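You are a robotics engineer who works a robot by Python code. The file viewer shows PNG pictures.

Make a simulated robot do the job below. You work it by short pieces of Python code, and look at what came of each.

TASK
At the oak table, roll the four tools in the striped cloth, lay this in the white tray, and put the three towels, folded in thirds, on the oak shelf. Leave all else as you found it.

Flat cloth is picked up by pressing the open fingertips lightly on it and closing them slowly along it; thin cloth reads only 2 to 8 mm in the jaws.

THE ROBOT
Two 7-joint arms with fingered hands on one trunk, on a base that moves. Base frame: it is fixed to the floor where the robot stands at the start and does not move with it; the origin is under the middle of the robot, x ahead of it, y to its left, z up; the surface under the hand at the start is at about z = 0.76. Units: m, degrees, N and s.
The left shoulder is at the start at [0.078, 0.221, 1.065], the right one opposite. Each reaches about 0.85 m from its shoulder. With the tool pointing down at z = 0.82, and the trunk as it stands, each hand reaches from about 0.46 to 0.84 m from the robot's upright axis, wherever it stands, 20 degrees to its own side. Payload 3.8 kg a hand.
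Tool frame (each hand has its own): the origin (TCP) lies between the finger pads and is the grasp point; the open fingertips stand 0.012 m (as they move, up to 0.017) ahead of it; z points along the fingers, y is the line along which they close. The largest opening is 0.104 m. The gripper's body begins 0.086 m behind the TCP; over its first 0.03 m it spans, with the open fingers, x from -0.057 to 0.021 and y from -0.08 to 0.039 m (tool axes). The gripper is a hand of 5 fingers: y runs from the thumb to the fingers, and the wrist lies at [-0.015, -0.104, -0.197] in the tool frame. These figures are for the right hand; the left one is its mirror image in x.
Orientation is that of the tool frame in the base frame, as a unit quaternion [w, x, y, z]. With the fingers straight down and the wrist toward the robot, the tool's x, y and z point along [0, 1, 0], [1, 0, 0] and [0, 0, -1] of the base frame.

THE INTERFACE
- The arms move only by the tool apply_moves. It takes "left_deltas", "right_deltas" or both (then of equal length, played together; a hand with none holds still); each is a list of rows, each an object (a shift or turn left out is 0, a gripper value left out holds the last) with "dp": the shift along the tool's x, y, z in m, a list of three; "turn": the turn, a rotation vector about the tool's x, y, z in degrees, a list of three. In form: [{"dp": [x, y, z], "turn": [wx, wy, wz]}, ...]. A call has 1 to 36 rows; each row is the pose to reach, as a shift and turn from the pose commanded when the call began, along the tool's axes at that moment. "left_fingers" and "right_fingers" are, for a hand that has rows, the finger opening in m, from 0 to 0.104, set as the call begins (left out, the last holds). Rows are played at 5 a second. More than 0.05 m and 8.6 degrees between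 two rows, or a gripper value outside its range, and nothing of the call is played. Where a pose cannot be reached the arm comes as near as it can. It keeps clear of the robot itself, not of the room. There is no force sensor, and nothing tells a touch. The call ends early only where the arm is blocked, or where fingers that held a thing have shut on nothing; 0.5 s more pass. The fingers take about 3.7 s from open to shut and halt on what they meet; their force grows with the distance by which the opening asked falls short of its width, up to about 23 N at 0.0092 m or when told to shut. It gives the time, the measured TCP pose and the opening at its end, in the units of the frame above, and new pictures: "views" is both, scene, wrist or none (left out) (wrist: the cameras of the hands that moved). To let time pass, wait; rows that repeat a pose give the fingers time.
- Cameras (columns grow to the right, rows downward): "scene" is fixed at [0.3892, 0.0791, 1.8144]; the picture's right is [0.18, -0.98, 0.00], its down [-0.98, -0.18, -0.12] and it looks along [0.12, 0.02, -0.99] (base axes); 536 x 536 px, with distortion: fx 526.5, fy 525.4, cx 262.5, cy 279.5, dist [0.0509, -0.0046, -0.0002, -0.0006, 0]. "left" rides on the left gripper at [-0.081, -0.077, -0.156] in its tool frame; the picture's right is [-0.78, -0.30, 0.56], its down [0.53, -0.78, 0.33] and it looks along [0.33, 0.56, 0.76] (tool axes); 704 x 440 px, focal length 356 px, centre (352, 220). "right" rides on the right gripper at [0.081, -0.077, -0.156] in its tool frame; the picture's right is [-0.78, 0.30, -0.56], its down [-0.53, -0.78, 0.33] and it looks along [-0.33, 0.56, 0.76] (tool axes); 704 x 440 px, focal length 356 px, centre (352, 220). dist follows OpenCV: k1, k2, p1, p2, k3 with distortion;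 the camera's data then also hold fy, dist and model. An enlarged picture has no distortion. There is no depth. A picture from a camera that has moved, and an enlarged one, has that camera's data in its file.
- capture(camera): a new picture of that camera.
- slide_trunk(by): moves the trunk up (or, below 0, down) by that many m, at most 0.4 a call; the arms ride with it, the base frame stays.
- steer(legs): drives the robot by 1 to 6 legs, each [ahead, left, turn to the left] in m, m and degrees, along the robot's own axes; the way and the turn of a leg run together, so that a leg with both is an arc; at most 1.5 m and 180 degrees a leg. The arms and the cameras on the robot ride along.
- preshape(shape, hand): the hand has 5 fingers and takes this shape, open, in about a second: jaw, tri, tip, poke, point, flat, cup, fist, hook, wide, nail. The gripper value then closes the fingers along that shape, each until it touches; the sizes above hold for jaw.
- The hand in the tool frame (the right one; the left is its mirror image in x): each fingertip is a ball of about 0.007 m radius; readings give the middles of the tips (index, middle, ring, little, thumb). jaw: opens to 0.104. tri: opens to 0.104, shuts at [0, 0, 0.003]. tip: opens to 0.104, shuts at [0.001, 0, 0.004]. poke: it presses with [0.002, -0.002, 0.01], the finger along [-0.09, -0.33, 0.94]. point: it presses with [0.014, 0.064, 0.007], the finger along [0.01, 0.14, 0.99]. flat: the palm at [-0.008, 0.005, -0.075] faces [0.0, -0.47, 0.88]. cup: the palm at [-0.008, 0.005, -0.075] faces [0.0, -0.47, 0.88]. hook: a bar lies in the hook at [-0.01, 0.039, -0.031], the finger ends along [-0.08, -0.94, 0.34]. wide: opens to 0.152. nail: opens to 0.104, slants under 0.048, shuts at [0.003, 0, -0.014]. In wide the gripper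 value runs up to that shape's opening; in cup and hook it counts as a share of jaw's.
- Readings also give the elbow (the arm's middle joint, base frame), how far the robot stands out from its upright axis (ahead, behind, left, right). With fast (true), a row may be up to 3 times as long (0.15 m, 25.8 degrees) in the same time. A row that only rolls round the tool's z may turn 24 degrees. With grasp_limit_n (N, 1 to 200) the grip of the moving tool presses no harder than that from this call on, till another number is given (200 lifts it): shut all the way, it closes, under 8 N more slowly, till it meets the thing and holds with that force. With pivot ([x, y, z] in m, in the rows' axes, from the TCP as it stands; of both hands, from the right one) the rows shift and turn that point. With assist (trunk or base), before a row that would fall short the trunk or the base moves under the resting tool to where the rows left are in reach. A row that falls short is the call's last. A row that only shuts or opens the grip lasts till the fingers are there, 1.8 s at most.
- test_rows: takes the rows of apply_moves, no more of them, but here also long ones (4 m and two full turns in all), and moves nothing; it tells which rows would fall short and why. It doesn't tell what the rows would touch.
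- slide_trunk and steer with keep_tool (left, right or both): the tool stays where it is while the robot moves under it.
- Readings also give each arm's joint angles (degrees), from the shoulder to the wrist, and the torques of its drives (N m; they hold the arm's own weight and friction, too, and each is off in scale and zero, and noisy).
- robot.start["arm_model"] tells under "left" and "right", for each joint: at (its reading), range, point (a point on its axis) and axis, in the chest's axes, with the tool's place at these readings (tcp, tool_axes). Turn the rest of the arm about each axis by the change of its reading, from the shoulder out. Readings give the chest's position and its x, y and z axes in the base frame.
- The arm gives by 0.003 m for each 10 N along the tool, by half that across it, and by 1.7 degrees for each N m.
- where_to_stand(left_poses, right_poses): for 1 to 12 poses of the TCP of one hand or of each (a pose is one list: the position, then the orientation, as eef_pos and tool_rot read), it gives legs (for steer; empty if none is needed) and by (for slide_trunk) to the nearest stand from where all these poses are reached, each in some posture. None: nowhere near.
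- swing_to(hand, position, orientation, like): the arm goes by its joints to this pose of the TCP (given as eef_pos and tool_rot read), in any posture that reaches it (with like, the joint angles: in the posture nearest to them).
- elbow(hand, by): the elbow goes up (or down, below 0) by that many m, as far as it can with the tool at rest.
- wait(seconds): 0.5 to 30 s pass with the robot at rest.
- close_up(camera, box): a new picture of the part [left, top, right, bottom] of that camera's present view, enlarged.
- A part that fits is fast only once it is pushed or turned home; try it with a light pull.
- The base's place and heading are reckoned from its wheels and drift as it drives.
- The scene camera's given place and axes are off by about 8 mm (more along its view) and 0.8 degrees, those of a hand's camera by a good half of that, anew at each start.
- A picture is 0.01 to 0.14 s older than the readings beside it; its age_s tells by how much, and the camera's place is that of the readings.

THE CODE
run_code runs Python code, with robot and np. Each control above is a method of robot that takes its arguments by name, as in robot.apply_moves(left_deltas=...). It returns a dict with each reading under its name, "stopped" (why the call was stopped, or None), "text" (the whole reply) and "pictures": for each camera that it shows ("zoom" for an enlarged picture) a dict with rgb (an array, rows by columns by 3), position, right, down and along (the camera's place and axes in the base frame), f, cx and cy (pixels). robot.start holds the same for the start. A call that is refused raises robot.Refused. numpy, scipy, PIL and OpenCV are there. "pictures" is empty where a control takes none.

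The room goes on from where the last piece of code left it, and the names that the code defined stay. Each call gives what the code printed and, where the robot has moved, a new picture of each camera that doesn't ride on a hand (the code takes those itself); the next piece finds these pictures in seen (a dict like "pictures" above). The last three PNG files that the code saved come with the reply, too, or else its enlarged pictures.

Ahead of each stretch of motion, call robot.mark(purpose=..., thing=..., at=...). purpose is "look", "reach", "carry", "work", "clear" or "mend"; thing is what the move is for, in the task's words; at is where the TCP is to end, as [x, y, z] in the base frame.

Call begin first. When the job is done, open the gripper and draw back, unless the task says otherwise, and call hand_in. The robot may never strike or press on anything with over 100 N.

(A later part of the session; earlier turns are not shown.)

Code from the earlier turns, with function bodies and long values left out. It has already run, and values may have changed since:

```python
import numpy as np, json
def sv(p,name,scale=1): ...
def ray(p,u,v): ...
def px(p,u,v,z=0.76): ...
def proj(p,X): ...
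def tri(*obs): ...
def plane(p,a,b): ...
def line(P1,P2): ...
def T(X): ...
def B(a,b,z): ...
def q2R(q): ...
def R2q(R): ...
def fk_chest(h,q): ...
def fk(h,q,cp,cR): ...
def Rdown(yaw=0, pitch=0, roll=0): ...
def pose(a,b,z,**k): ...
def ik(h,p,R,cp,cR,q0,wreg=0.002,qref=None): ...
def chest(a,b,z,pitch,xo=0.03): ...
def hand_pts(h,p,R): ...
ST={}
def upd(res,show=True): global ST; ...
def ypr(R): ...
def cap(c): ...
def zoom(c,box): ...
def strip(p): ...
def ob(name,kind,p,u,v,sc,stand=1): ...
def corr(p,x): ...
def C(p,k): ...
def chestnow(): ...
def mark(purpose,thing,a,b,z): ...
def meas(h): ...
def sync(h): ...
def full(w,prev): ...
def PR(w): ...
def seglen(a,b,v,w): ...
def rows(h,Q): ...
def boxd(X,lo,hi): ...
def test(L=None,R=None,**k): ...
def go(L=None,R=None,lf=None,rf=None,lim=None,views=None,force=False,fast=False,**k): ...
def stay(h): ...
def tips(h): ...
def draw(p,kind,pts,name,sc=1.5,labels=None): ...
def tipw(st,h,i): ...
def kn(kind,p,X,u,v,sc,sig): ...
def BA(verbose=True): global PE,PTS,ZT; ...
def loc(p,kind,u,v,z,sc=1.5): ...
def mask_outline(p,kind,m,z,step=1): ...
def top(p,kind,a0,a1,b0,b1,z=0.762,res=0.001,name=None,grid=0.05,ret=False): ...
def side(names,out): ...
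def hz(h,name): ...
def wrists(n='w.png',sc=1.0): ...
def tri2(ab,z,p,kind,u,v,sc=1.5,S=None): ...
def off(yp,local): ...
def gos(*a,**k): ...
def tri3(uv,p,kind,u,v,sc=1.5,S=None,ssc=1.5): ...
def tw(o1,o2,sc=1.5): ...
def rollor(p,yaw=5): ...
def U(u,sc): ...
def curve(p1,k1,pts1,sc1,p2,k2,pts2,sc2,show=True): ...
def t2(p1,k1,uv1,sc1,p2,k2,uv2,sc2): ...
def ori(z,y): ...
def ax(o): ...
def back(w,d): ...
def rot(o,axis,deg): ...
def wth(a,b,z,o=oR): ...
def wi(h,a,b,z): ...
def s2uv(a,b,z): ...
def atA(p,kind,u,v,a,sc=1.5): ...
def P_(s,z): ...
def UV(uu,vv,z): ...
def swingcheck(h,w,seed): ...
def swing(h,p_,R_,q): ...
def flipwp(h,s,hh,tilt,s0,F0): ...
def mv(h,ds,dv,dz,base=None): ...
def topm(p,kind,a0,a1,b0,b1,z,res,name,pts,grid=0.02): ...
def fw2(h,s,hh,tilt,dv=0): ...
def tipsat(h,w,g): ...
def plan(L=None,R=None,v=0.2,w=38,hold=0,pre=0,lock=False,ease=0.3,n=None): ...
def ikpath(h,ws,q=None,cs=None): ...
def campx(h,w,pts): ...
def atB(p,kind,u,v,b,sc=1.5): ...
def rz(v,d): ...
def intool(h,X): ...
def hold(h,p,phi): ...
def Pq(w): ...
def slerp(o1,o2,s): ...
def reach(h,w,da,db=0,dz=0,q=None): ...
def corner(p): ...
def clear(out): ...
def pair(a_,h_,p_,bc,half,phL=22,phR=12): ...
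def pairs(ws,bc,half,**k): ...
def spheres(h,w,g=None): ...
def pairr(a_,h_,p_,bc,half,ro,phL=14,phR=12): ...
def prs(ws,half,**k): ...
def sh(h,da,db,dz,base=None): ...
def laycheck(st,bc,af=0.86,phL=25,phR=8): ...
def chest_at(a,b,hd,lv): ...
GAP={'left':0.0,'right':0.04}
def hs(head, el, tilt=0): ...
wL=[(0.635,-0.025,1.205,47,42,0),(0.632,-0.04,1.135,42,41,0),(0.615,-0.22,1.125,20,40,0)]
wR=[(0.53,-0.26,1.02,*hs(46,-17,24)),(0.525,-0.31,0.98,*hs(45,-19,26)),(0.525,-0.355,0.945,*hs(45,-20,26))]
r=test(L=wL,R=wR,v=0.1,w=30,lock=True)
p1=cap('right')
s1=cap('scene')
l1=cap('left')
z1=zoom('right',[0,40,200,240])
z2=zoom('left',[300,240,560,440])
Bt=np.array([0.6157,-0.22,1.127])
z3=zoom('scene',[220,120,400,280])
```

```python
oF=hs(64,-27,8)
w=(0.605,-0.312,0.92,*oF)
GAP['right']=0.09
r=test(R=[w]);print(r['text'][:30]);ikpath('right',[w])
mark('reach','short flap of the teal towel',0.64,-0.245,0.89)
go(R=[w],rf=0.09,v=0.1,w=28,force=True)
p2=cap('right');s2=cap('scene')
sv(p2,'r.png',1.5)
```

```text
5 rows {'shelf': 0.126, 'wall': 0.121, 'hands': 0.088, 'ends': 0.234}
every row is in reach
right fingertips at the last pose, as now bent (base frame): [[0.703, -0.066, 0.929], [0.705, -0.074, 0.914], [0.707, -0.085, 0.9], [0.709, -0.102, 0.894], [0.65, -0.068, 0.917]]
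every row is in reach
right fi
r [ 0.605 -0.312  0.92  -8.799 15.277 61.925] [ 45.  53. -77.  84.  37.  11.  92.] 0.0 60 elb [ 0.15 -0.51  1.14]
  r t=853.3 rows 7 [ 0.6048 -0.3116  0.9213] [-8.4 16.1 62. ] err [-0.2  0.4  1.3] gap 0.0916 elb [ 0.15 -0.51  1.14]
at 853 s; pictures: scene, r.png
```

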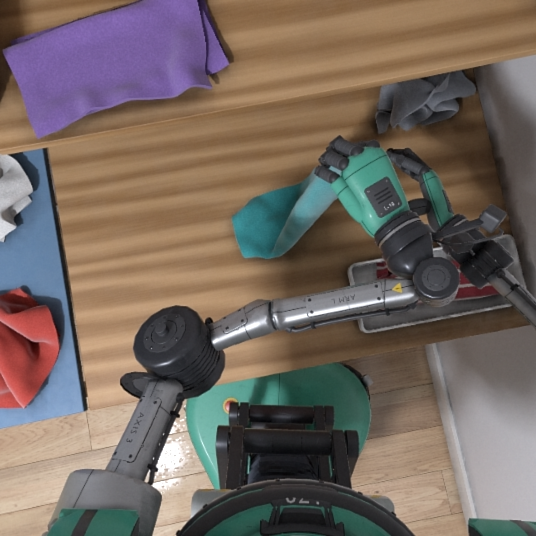

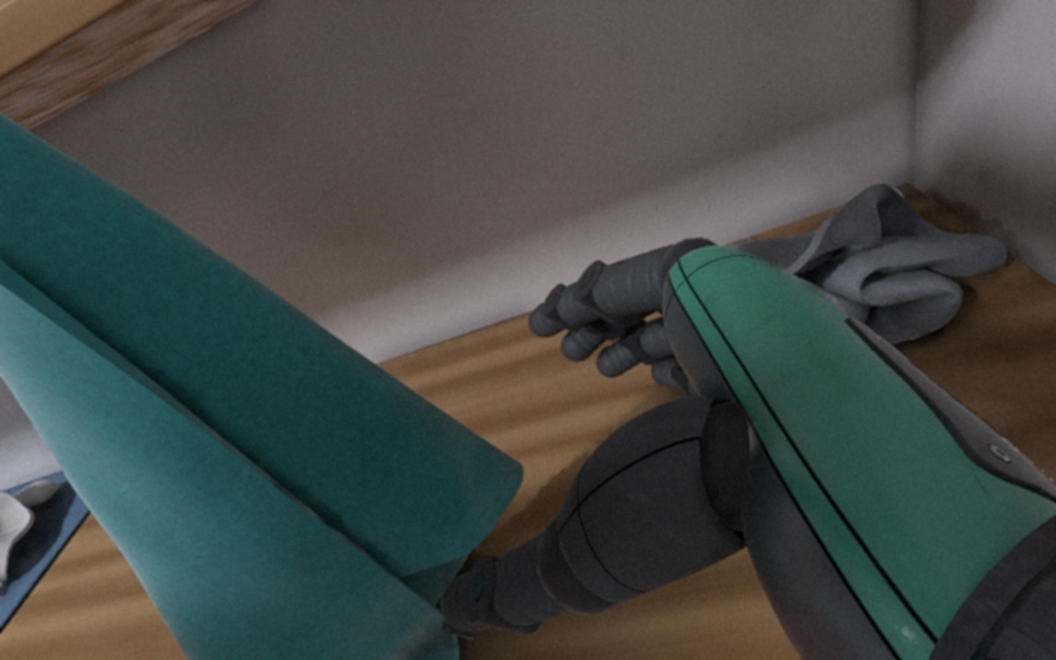

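```python
print('F',t2(p2,'right',(522,470),1.5,p1,'right',(445,517),1.5))
print('rim');curve(p2,'right',[(405,577),(435,567),(465,555),(495,520)],1.5,p1,'right',[(300,590),(345,578),(385,568),(415,550),(445,517)],1.5)
print('Cedge');curve(p2,'right',[(100,345),(200,420),(300,500),(400,577),(445,615)],1.5,p1,'right',[(128,240),(170,300),(210,365),(280,475),(345,578),(380,655)],1.5)
z1=zoom('right',[220,270,400,440]);sv(z1,'z1.png',1.5)
```

```text
F (array([ 0.6633, -0.2715,  0.8388]), 0.0023)
rim
(405, 577) [ 0.5987 -0.2304  0.8678] 0.0 [350. 577.]
(435, 567) [ 0.6033 -0.2418  0.8626] 0.0 [375. 570.]
(465, 555) [ 0.6058 -0.2564  0.8622] 0.0 [401. 558.]
(495, 520) [ 0.6229 -0.2683  0.8575] 0.0 [427. 537.]
Cedge
(100, 345) [ 0.5886 -0.2323  1.0203] 0.0001 [189. 330.]
(200, 420) [ 0.5929 -0.2298  0.9848] 0.0001 [231. 398.]
(300, 500) [ 0.5946 -0.2295  0.937 ] 0.0 [283. 479.]
(400, 577) [ 0.6004 -0.2265  0.866 ] 0.0001 [346. 579.]
(445, 615) [ 0.6114 -0.2142  0.8047] 0.0 [377. 649.]
at 853 s; pictures: z1.png
```

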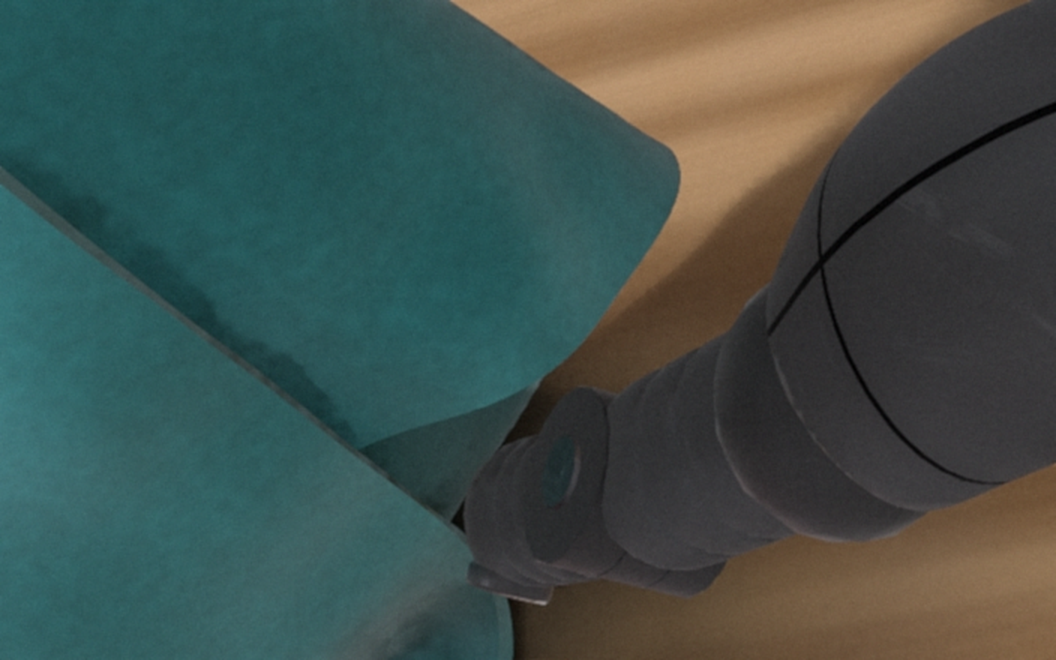

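```python
wP=(0.643,-0.249,0.893,*hs(80,-32,4))
print(tipsat('right',wP,0.09).round(3))
wR=[(0.632,-0.29,0.908,*hs(76,-30,5)),wP]
r=test(R=wR);print(r['text'][:30]);ikpath('right',wR)
wL2=[(0.61,-0.16,1.06,5,42,-5),(0.605,-0.125,0.96,-12,45,-12),(0.615,-0.115,0.88,-18,46,-15)]
wR2=[(0.625,-0.315,0.895,-5,12,45),(0.612,-0.333,0.865,-3,16,26),(0.675,-0.32,0.797,0,22,16)]
print(np.round(wP,2))
r=test(L=stay('left')+wL2,R=[wP]+wR2,lock=True);print(r['text'][:30])
ikpath('right',[wP]+wR2);ikpath('left',wL2)
```

```text
[[ 0.695 -0.25   0.899]
 [ 0.695 -0.259  0.885]
 [ 0.694 -0.271  0.872]
 [ 0.692 -0.29   0.867]
 [ 0.592 -0.239  0.888]]
5 rows {'shelf': 0.115, 'wall': 0.113, 'hands': 0.088, 'ends': 0.227}
every row is in reach
right fingertips at the last pose, as now bent (base frame): [[0.739, 0.019, 0.901], [0.742, 0.01, 0.887], [0.745, -0.001, 0.874], [0.749, -0.023, 0.87], [0.638, -0.009, 0.89]]
every row is in reach
right fi
r [ 0.632 -0.29   0.908 -4.075  8.584 59.624] [ 63.  44. -97.  69.  18.  21. 119.] 0.0 50 elb [ 0.22 -0.49  1.17]
r [ 0.643 -0.249  0.893 -2.483  6.37  57.777] [  65.   37. -101.   65.   17.   21.  121.] 0.0 46 elb [ 0.25 -0.47  1.16]
[ 0.64 -0.25  0.89 -2.48  6.37 57.78]
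12 rows {'shelf': 0.066, 'wall': 0.128, 'hands': 0.08, 'ends': 0.226}
every row is in reach
left fingertips at the last pose, as now bent (base frame): [[0.62, 0.109, 0.882], [0.621, 0.127, 0.878], [0.614, 0.143, 0.875], [0.606, 0.159, 0.88], [0.613, 0.114, 0.875]]
right fingertips at the last pose, as now bent (base frame): [[0.791, -0.035, 0.816], [0.797, -0.05, 0.811], [0.802, -0.066, 0.809], [0.802, -0.086, 0.82], [0.698, -0.065, 0.777]]
every row is in reach
left fin
r [ 0.643 -0.249  0.893 -2.483  6.37  57.777] [  65.   37. -101.   65.   17.   21.  121.] 0.0 46 elb [ 0.25 -0.47  1.16]
r [ 0.625 -0.315  0.895 -5.    12.    45.   ] [  66.   49. -100.   79.   31.    6.   97.] 0.0 47 elb [ 0.2  -0.51  1.18]
r [ 0.612 -0.333  0.865 -3.    16.    26.   ] [ 37.  47. -60.  85.  43. -17.  47.] 0.0 59 elb [ 0.15 -0.49  1.11]
r [ 0.675 -0.32   0.797  0.    22.    16.   ] [ 36.  26. -54.  58.  37.  -9.  28.] 0.0 49 elb [ 0.21 -0.41  1.07]
l [ 0.61 -0.16  1.06  5.   42.   -5.  ] [ 21.   2. -49. 106. -54. -79.  65.] 0.0 25 elb [0.28 0.12 1.01]
l [  0.605  -0.125   0.96  -12.     45.    -12.   ] [  5.  17. -41. 108. -55. -47.  82.] 0.0 36 elb [0.22 0.22 1.  ]
l [  0.615  -0.115   0.88  -18.     46.    -15.   ] [  3.  18. -38.  94. -72. -31. 105.] 0.0 41 elb [0.21 0.23 1.  ]
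at 853 s; pictures: scene
```

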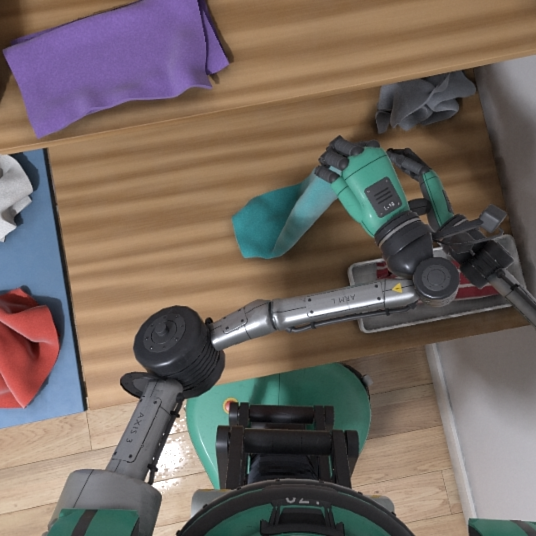

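```python
mark('reach','short flap of the teal towel',*wP[:3])
go(R=wR,v=0.07,w=25,force=True)
p3=cap('right');sv(p3,'r.png',1.5)
```

```text
r t=855.3 rows 8 [ 0.6438 -0.2483  0.894 ] [-2.4  6.7 57.9] err [0.8 0.7 1. ] gap 0.0916 elb [ 0.25 -0.47  1.17]
at 855 s; pictures: scene, r.png
```

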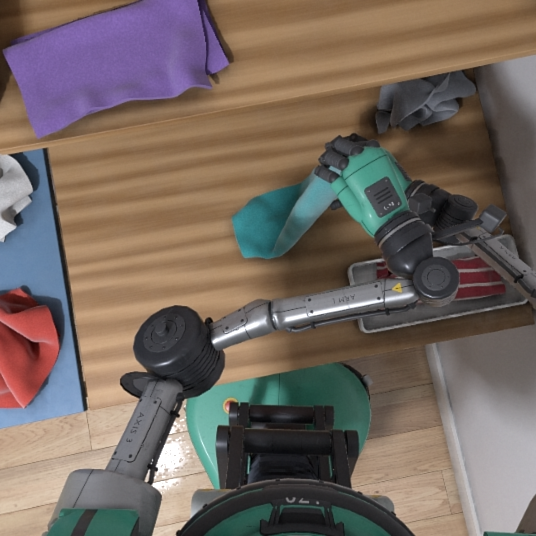

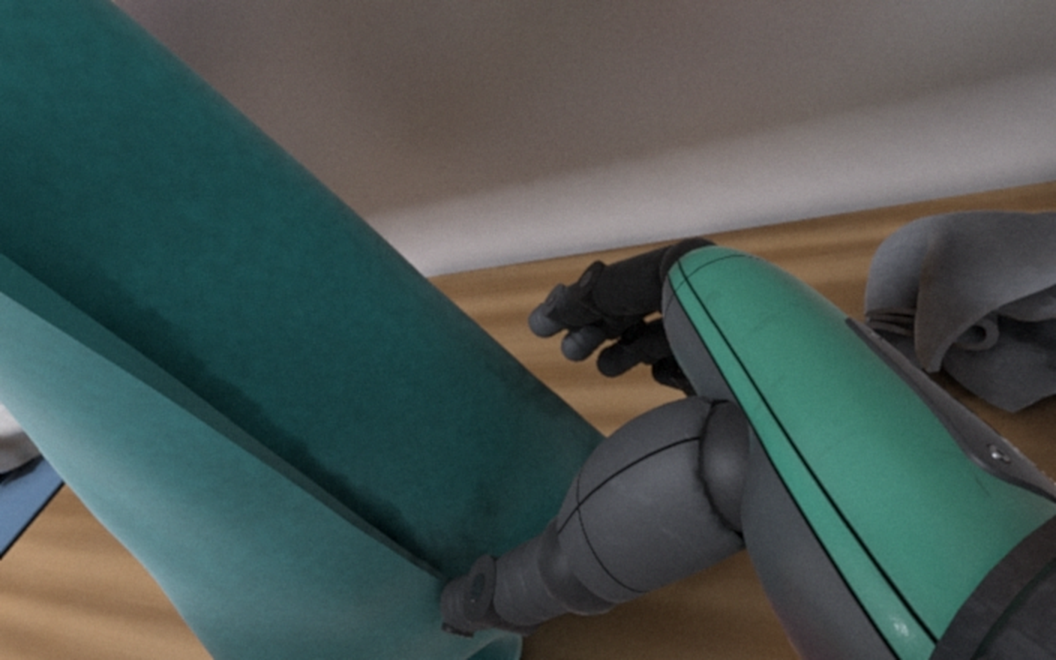

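```python
w=(0.648,-0.233,0.888,*wP[3:])
go(R=[w],rf=0.0,lim=8,n=8,hold=9,force=True)
GAP['right']=0.0
p3=cap('right');sv(p3,'r.png',1.5)
```

```text
r t=862.5 rows 17 [ 0.6481 -0.2334  0.8895] [-2.3  6.8 57.9] err [ 0.1 -0.4  1.5] gap 0.0 elb [ 0.25 -0.46  1.16]
at 863 s; pictures: scene, r.png
```

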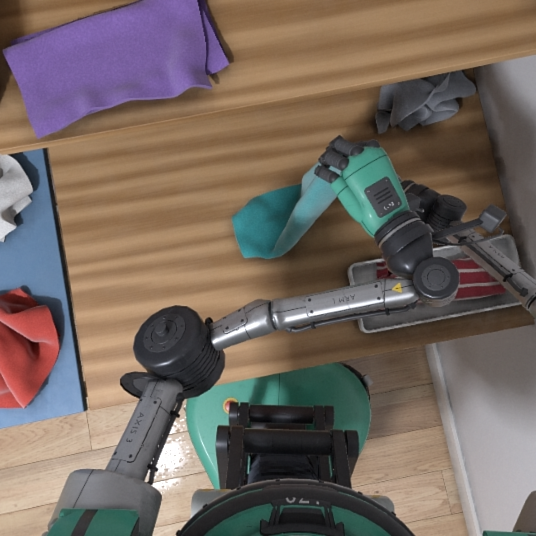

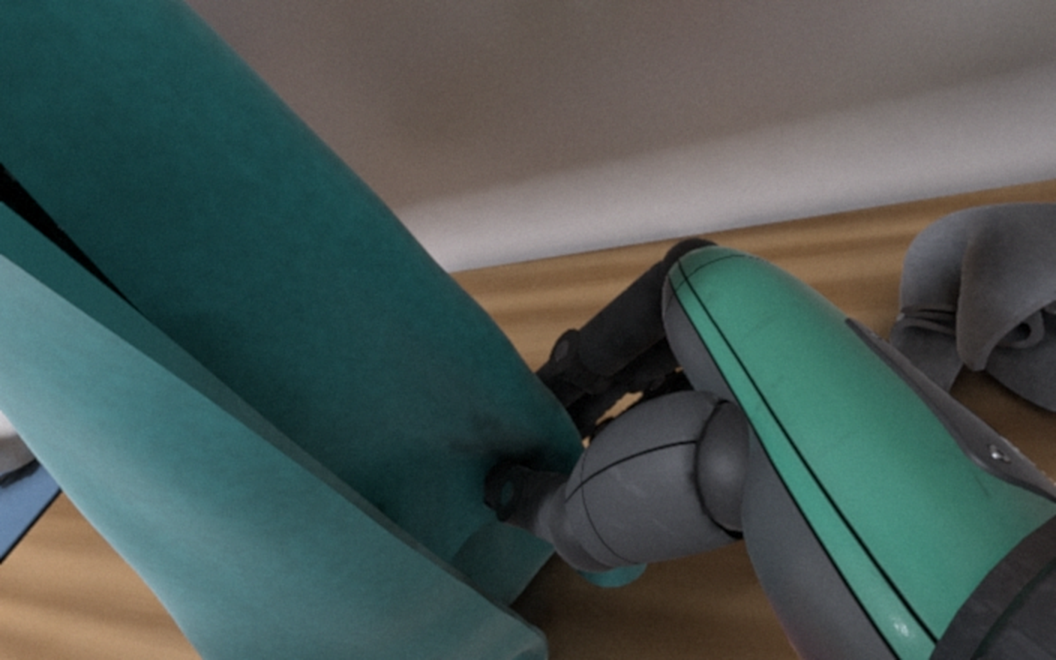

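```python
mark('work','teal towel: draw the short flap out',0.612,-0.333,0.865)
go(L=wL2[:2],R=wR2[:2],v=0.08,w=25,lock=True,force=True)
p3=cap('right');s3=cap('scene');l3=cap('left')
sv(p3,'r.png',1.5);sv(l3,'l.png',1.5);z3=zoom('scene',[220,110,440,300]);sv(z3,'z3.png',1.5)
```

```text
l t=865.8 rows 14 [ 0.605  -0.1243  0.9617] [-12.2  45.2 -11.8] err [-0.   0.7  1.7] gap 0.0 elb [0.36 0.27 1.09]
  r t=865.8 rows 14 [ 0.6123 -0.3331  0.8666] [-3.1 16.1 26.1] err [ 0.3 -0.1  1.6] gap 0.0 elb [ 0.18 -0.51  1.16]
at 866 s; pictures: scene, r.png, l.png, z3.png
```

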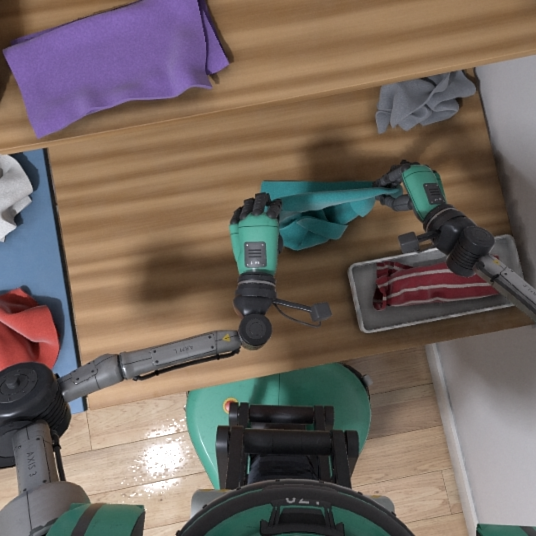

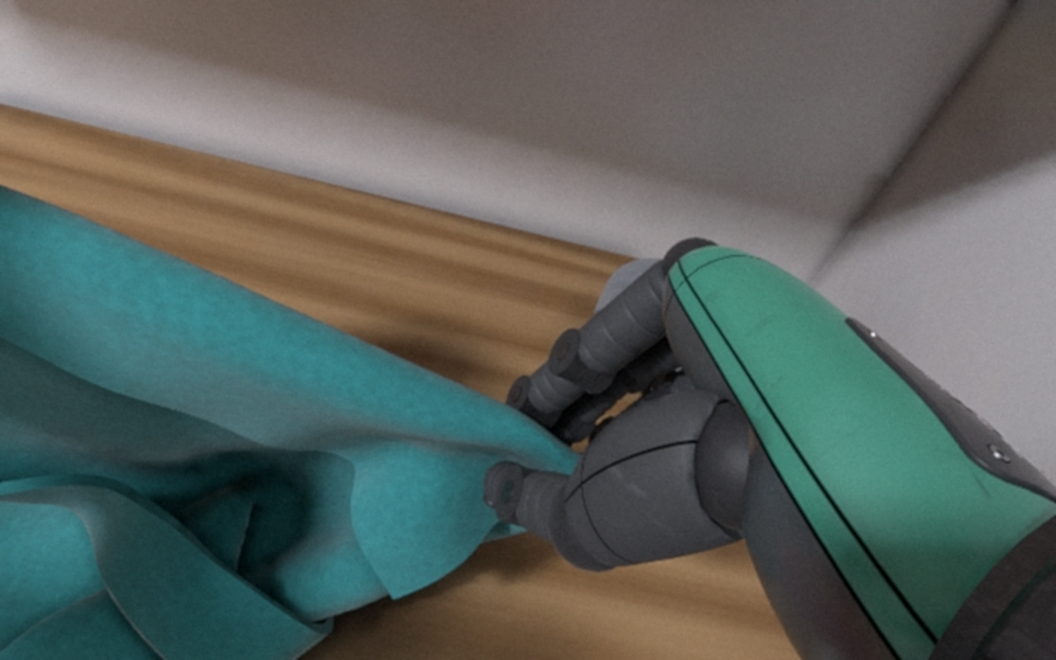

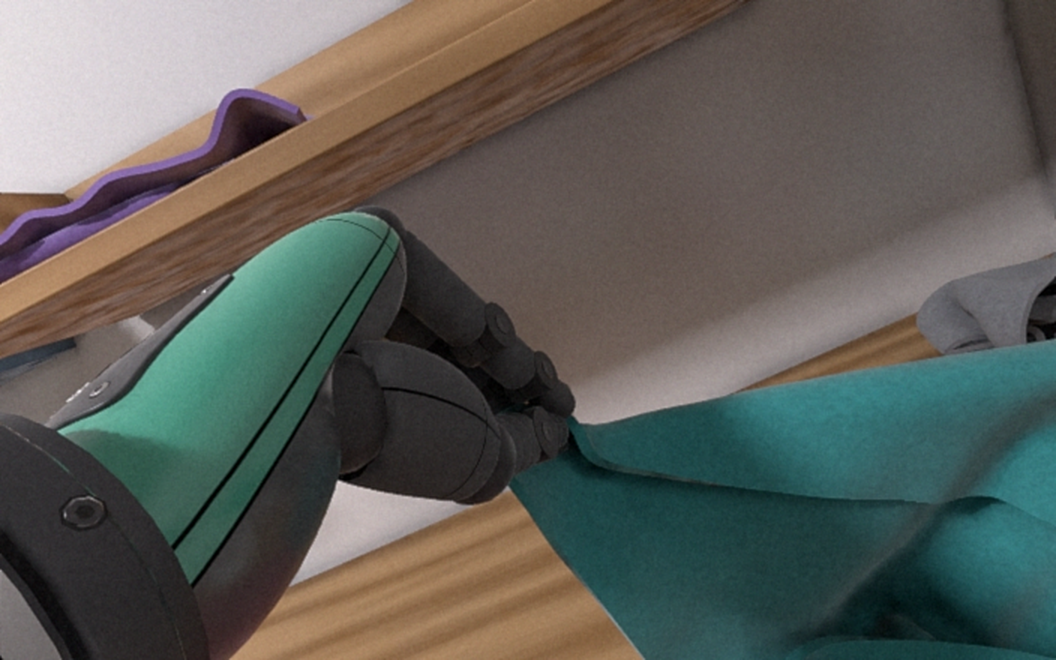

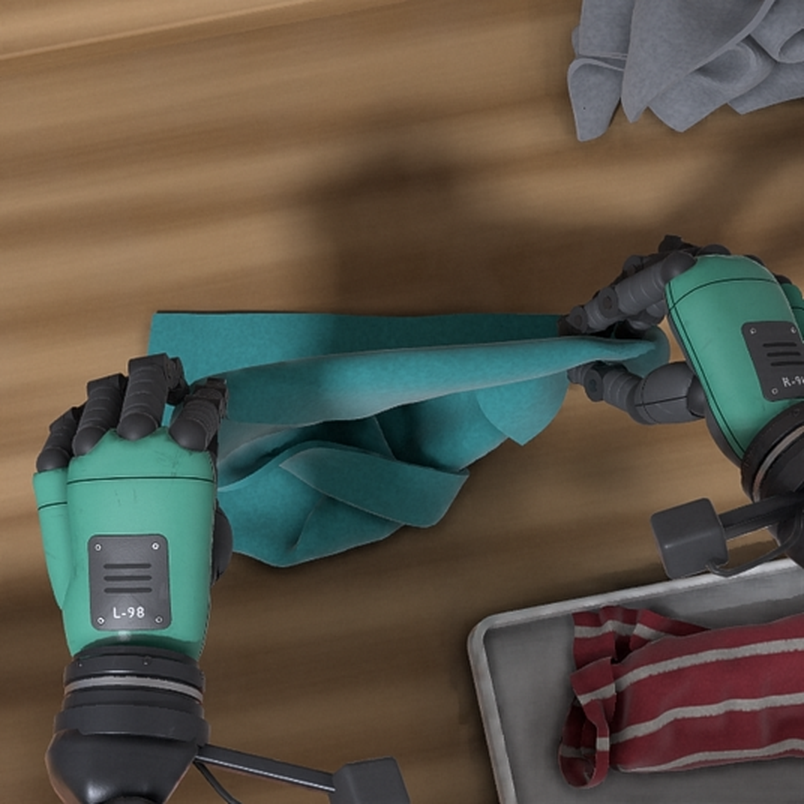

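```python
print(t2(p3,'right',(392,598),1.5,z3,'scene',(523,445),1.5))
wL3=[(0.61,-0.135,0.92,-15,46,-13),(0.63,-0.135,0.875,-18,46,-15)]
wR3=[(0.625,-0.347,0.825,-2,17,24),(0.68,-0.345,0.80,0,18,20)]
print(tipsat('right',wR3[-1],0.0).round(3),tipsat('right',wR3[-1],0.045).round(3))
r=test(L=wL3,R=wR3,lock=True);print(r['text'][:30])
mark('work','teal towel: lay the second corner on the table',*wR3[-1][:3])
go(L=wL3,R=wR3,v=0.06,w=25,lock=True,force=True)
p3=cap('right');sv(p3,'r.png',1.5);z3=zoom('scene',[220,110,440,300]);sv(z3,'z3.png',1.5)
```

```text
(array([ 0.5715, -0.298 ,  0.8187]), 0.0003)
[[ 0.688 -0.339  0.801]
 [ 0.688 -0.355  0.795]
 [ 0.687 -0.372  0.792]
 [ 0.683 -0.39   0.799]
 [ 0.674 -0.343  0.795]] [[ 0.709 -0.341  0.807]
 [ 0.709 -0.357  0.801]
 [ 0.708 -0.374  0.799]
 [ 0.704 -0.393  0.805]
 [ 0.653 -0.341  0.789]]
5 rows {'shelf': 0.1, 'wall': 0.141, 'hands': 0.115, 'ends': 0.242}
every row is in reach
left fingertips at the last pose, as now bent (base frame): [[0.641, 0.096, 0.877], [0.642, 0.114, 0.873], [0.635, 0.129, 0.87], [0.627, 0.146, 0.875], [0.634, 0.101, 0.87]]
right fingertips at the last pose, as now bent (base frame): [[0.761, -0.066, 0.801], [0.766, -0.083, 0.794], [0.768, -0.099, 0.793], [0.811, -0.108, 0.81], [0.746, -0.078, 0.794]]
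every row is in reach
left fin
  l t=868.5 rows 11 [ 0.6308 -0.135   0.8768] [-17.8  45.9 -14.9] err [ 0.8 -0.   1.8] gap 0.0 elb [0.35 0.25 1.07]
  r t=868.5 rows 11 [ 0.6803 -0.3446  0.8015] [-0.2 18.  20. ] err [0.3 0.4 1.5] gap 0.0 elb [ 0.25 -0.44  1.13]
at 868 s; pictures: scene, r.png, z3.png
```

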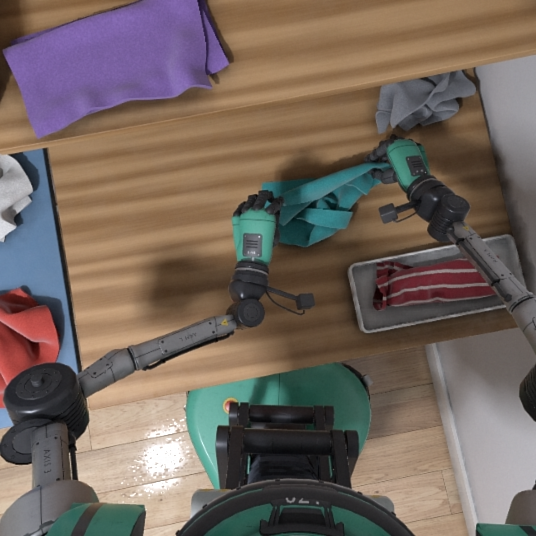

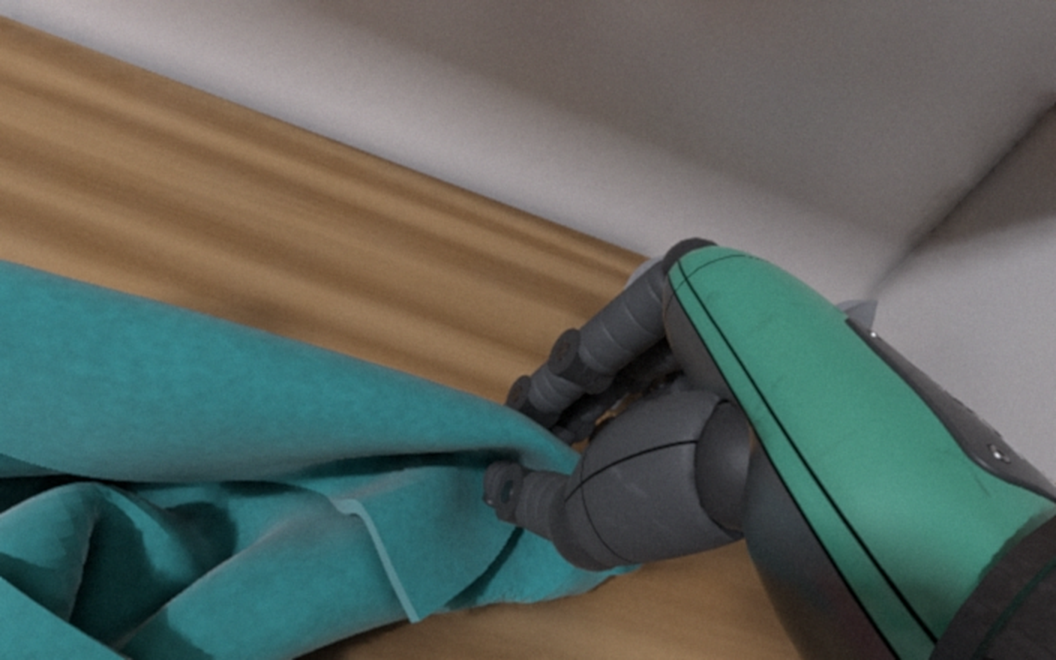

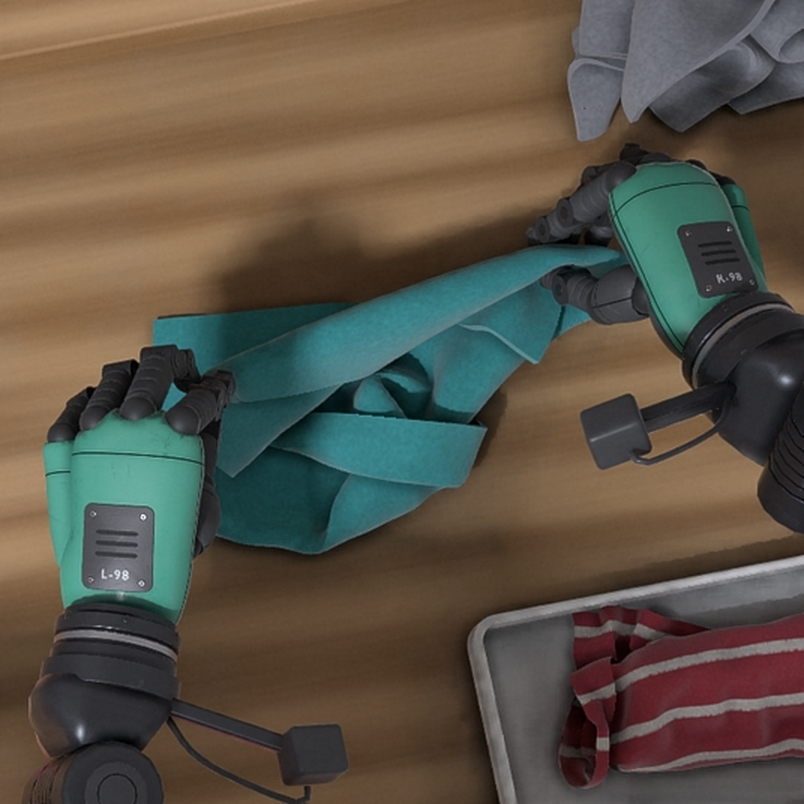

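```python
print('A',t2(p3,'right',(415,622),1.5,z3,'scene',(538,362),1.5))
print('kink',t2(p3,'right',(338,503),1.5,z3,'scene',(462,327),1.5))
mark('reach','second corner of the teal towel',0.60,-0.35,0.84)
go(R=stay('right'),rf=0.048,n=5,force=True);GAP['right']=0.048
go(R=[(0.672,-0.368,0.835,0,22,20),(0.60,-0.35,0.845,3,36,18)],v=0.08,force=True)
p4=cap('right');sv(p4,'r.png',1.5);z4=zoom('scene',[290,130,410,250]);sv(z4,'z3.png',1.5)
```

```text
A (array([ 0.6206, -0.3236,  0.7867]), 0.0007)
kink (array([ 0.6511, -0.2896,  0.7804]), 0.0006)
  r t=870.4 rows 5 [ 0.6802 -0.3445  0.8017] [-0.2 18.1 19.9] err [0.2 0.5 1.7] gap 0.0476 elb [ 0.25 -0.44  1.13]
  r t=872.7 rows 9 [ 0.6005 -0.3506  0.8467] [ 3.  36.1 18.1] err [ 0.5 -0.6  1.7] gap 0.0476 elb [ 0.09 -0.44  1.05]
at 873 s; pictures: scene, r.png, z3.png
```

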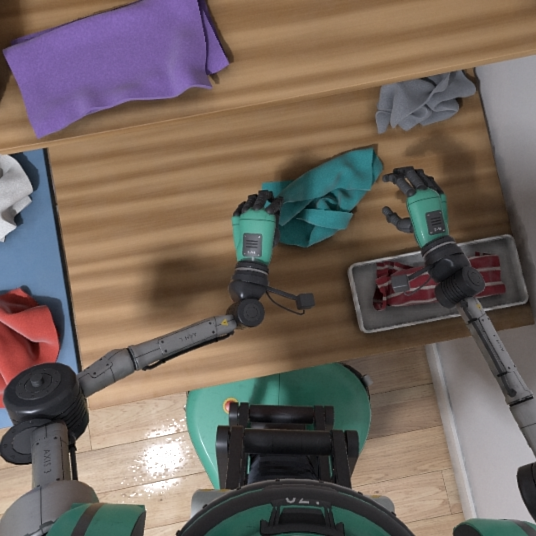

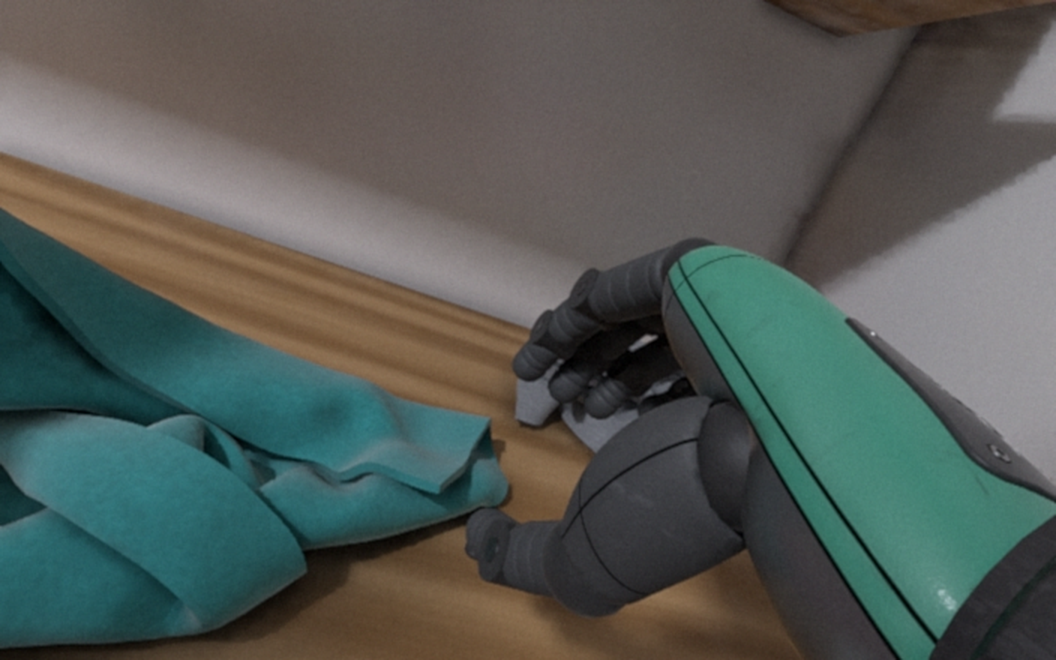

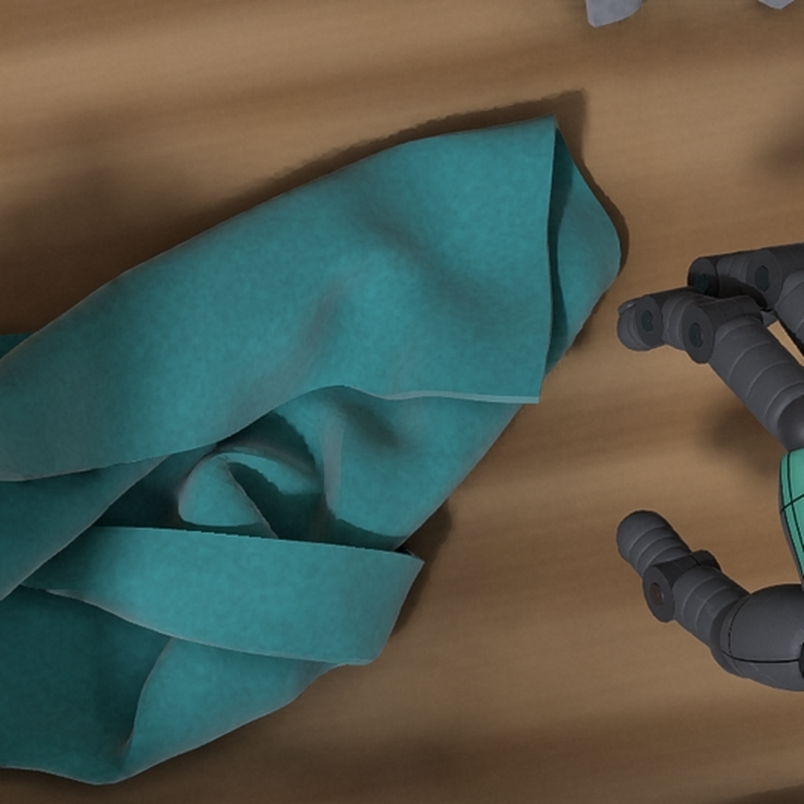

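```python
zr=zoom('right',[190,250,370,370]);sv(zr,'z1.png',1.5)
print('A',t2(p4,'right',(440,492),1.5,z4,'scene',(540,402),1.5))
print('P',t2(p4,'right',(490,418),1.5,z4,'scene',(556,118),1.5))
print('short');curve(z4,'scene',[(510,401),(480,399),(450,397),(420,397),(390,398),(340,386),(300,395)],1.5,p4,'right',[(440,492),(410,483),(380,472),(360,472),(342,479),(325,465),(280,457),(240,437)],1.5)
print('long');curve(z4,'scene',[(543,370),(548,330),(548,280),(548,220),(552,160)],1.5,p4,'right',[(440,492),(462,475),(470,455),(478,440),(490,428)],1.5)
```

```text
A (array([ 0.6267, -0.332 ,  0.7931]), 0.0004)
P (array([ 0.7148, -0.359 ,  0.7802]), 0.0008)
short
(510, 401) [ 0.6291 -0.3233  0.7916] 0.0 [419. 486.]
(480, 399) [ 0.632  -0.3151  0.7899] 0.0 [401. 480.]
(450, 397) [ 0.6348 -0.3068  0.7886] 0.0 [383. 473.]
(420, 397) [ 0.6378 -0.299   0.784 ] 0.0 [364. 472.]
(390, 398) [ 0.6415 -0.292   0.7754] 0.0001 [346. 477.]
(340, 386) [ 0.649  -0.2786  0.7725] 0.0 [320. 464.]
(300, 395) [ 0.649  -0.2662  0.7713] 0.0 [293. 459.]
long
(543, 370) [ 0.6372 -0.336   0.7878] 0.0 [447. 487.]
(548, 330) [ 0.6501 -0.3415  0.7833] 0.0 [457. 479.]
(548, 280) [ 0.6662 -0.3461  0.7793] 0.0 [466. 466.]
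(548, 220) [ 0.6843 -0.3501  0.78  ] 0.0 [475. 445.]
(552, 160) [ 0.7033 -0.3566  0.7768] 0.0 [485. 433.]
at 873 s; pictures: z1.png
```

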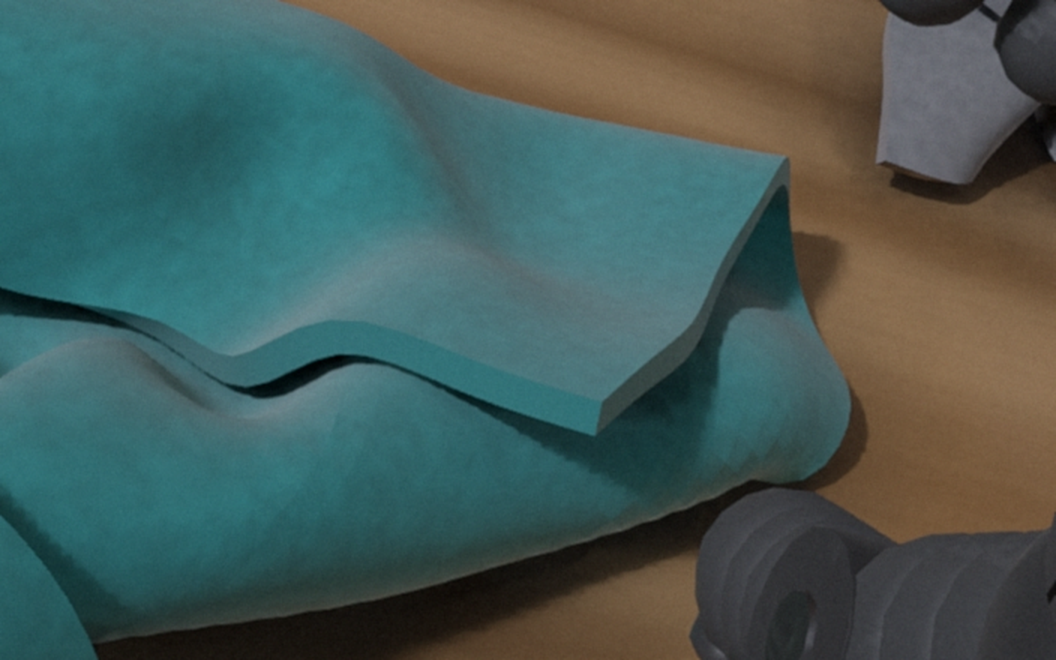

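```python
def thumbat(h,X,o,g):
    w=(0,0,0,*o);return (*(np.array(X)-tipsat(h,w,g)[4]),*o)
oA=(6,44,8)
w0=thumbat('right',(0.598,-0.339,0.789),oA,0.048);w1=thumbat('right',(0.618,-0.333,0.7805),oA,0.048)
print(np.round(w1,3),tipsat('right',w1,0.048).round(3))
mark('reach','second corner of the teal towel',0.657,-0.317,0.803)
go(R=[w0,w1],v=0.05,force=True)
p5=cap('right');zr=zoom('right',[230,250,410,400]);sv(zr,'z1.png',1.5);z5=zoom('scene',[330,140,410,220]);sv(z5,'z3.png',1.5)
print(T(np.array(ST['right_fingertips'])[4]) if 'right_fingertips' in ST else [k for k in ST if 'tip' in k])
```

```text
[ 0.638 -0.334  0.804  6.    44.     8.   ] [[ 0.663 -0.328  0.823]
 [ 0.665 -0.345  0.821]
 [ 0.664 -0.362  0.821]
 [ 0.657 -0.379  0.829]
 [ 0.618 -0.333  0.78 ]]
  r t=874.9 rows 8 [ 0.6389 -0.3339  0.8057] [ 5.6 43.9  8.1] err [0.4 0.2 1.7] gap 0.0476 elb [ 0.13 -0.34  1.01]
[-0.0123 -0.0295  0.0027]
at 875 s; pictures: scene, z1.png, z3.png
```

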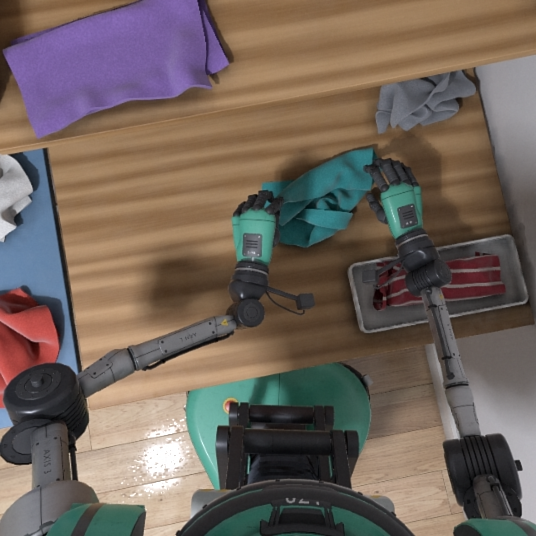

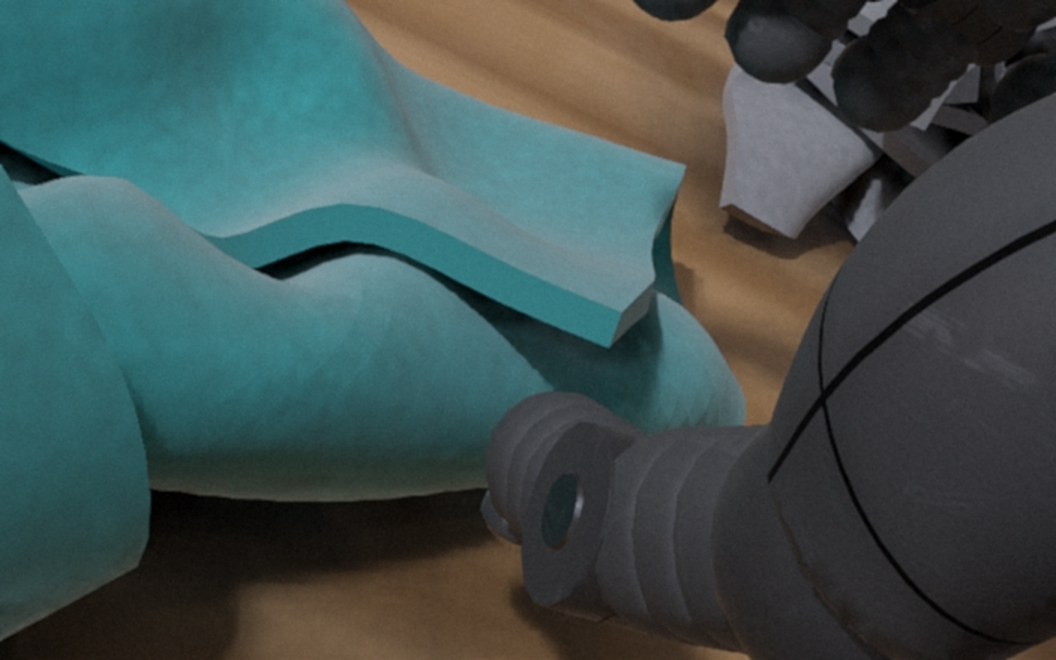

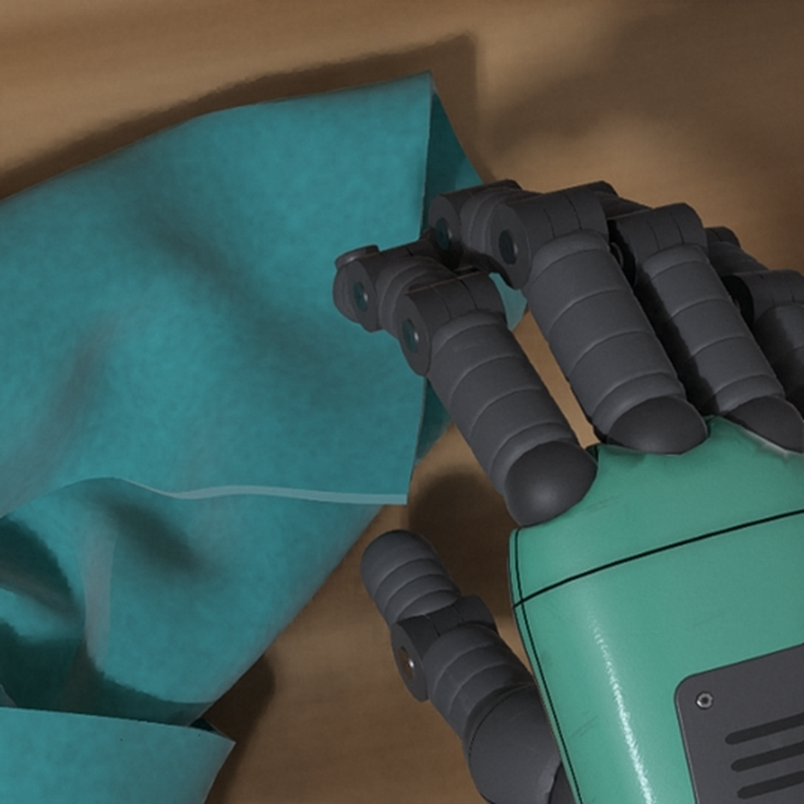

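```python
print('thumb',t2(zr,'right',(552,455),1.5,z5,'scene',(398,568),1.5))
print('A under',t2(zr,'right',(610,347),1.5,z5,'scene',(406,503),1.5))
curve(z5,'scene',[(360,501),(320,498),(280,495),(240,494)],1.5,zr,'right',[(610,347),(520,310),(440,265),(380,245),(340,243),(300,255)],1.5)
# roll silhouette under the corner
for uv in [(370,255),(440,280),(500,335),(545,385)]:
    print(uv,[atA(zr,'right',*uv,a_).round(3) for a_ in (0.635,0.645)])
```

```text
thumb (array([ 0.6162, -0.3299,  0.7824]), 0.0008)
A under (array([ 0.6267, -0.3326,  0.7913]), 0.0011)
(360, 501) [ 0.6297 -0.3231  0.7895] 0.0 [520. 310.]
(320, 498) [ 0.6321 -0.3155  0.7891] 0.0 [461. 277.]
(280, 495) [ 0.6347 -0.3082  0.7875] 0.0 [400. 252.]
(240, 494) [ 0.6376 -0.3014  0.7833] 0.0 [333. 245.]
(370, 255) [array([ 0.635, -0.305,  0.785]), array([ 0.645, -0.307,  0.78 ])]
(440, 280) [array([ 0.635, -0.314,  0.786]), array([ 0.645, -0.317,  0.781])]
(500, 335) [array([ 0.635, -0.324,  0.783]), array([ 0.645, -0.327,  0.777])]
(545, 385) [array([ 0.635, -0.332,  0.779]), array([ 0.645, -0.336,  0.773])]
at 875 s; pictures: none, as the robot has not moved
```

```python
offT=np.array([-0.002,0.003,0.002])
w1=thumbat('right',np.array([0.631,-0.330,0.7835])-offT,oA,0.048);w2=thumbat('right',np.array([0.647,-0.322,0.7895])-offT,oA,0.048)
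go(R=[w1,w2],v=0.03,force=True)
p5=cap('right');zr=zoom('right',[230,250,410,400]);sv(zr,'z1.png',1.5);z5=zoom('scene',[330,140,410,220]);sv(z5,'z3.png',1.5)
```

```text
r t=876.8 rows 8 [ 0.6701 -0.326   0.8124] [ 5.6 43.9  8.1] err [0.6 0.2 1.4] gap 0.0476 elb [ 0.16 -0.34  1.01]
at 877 s; pictures: scene, z1.png, z3.png
```

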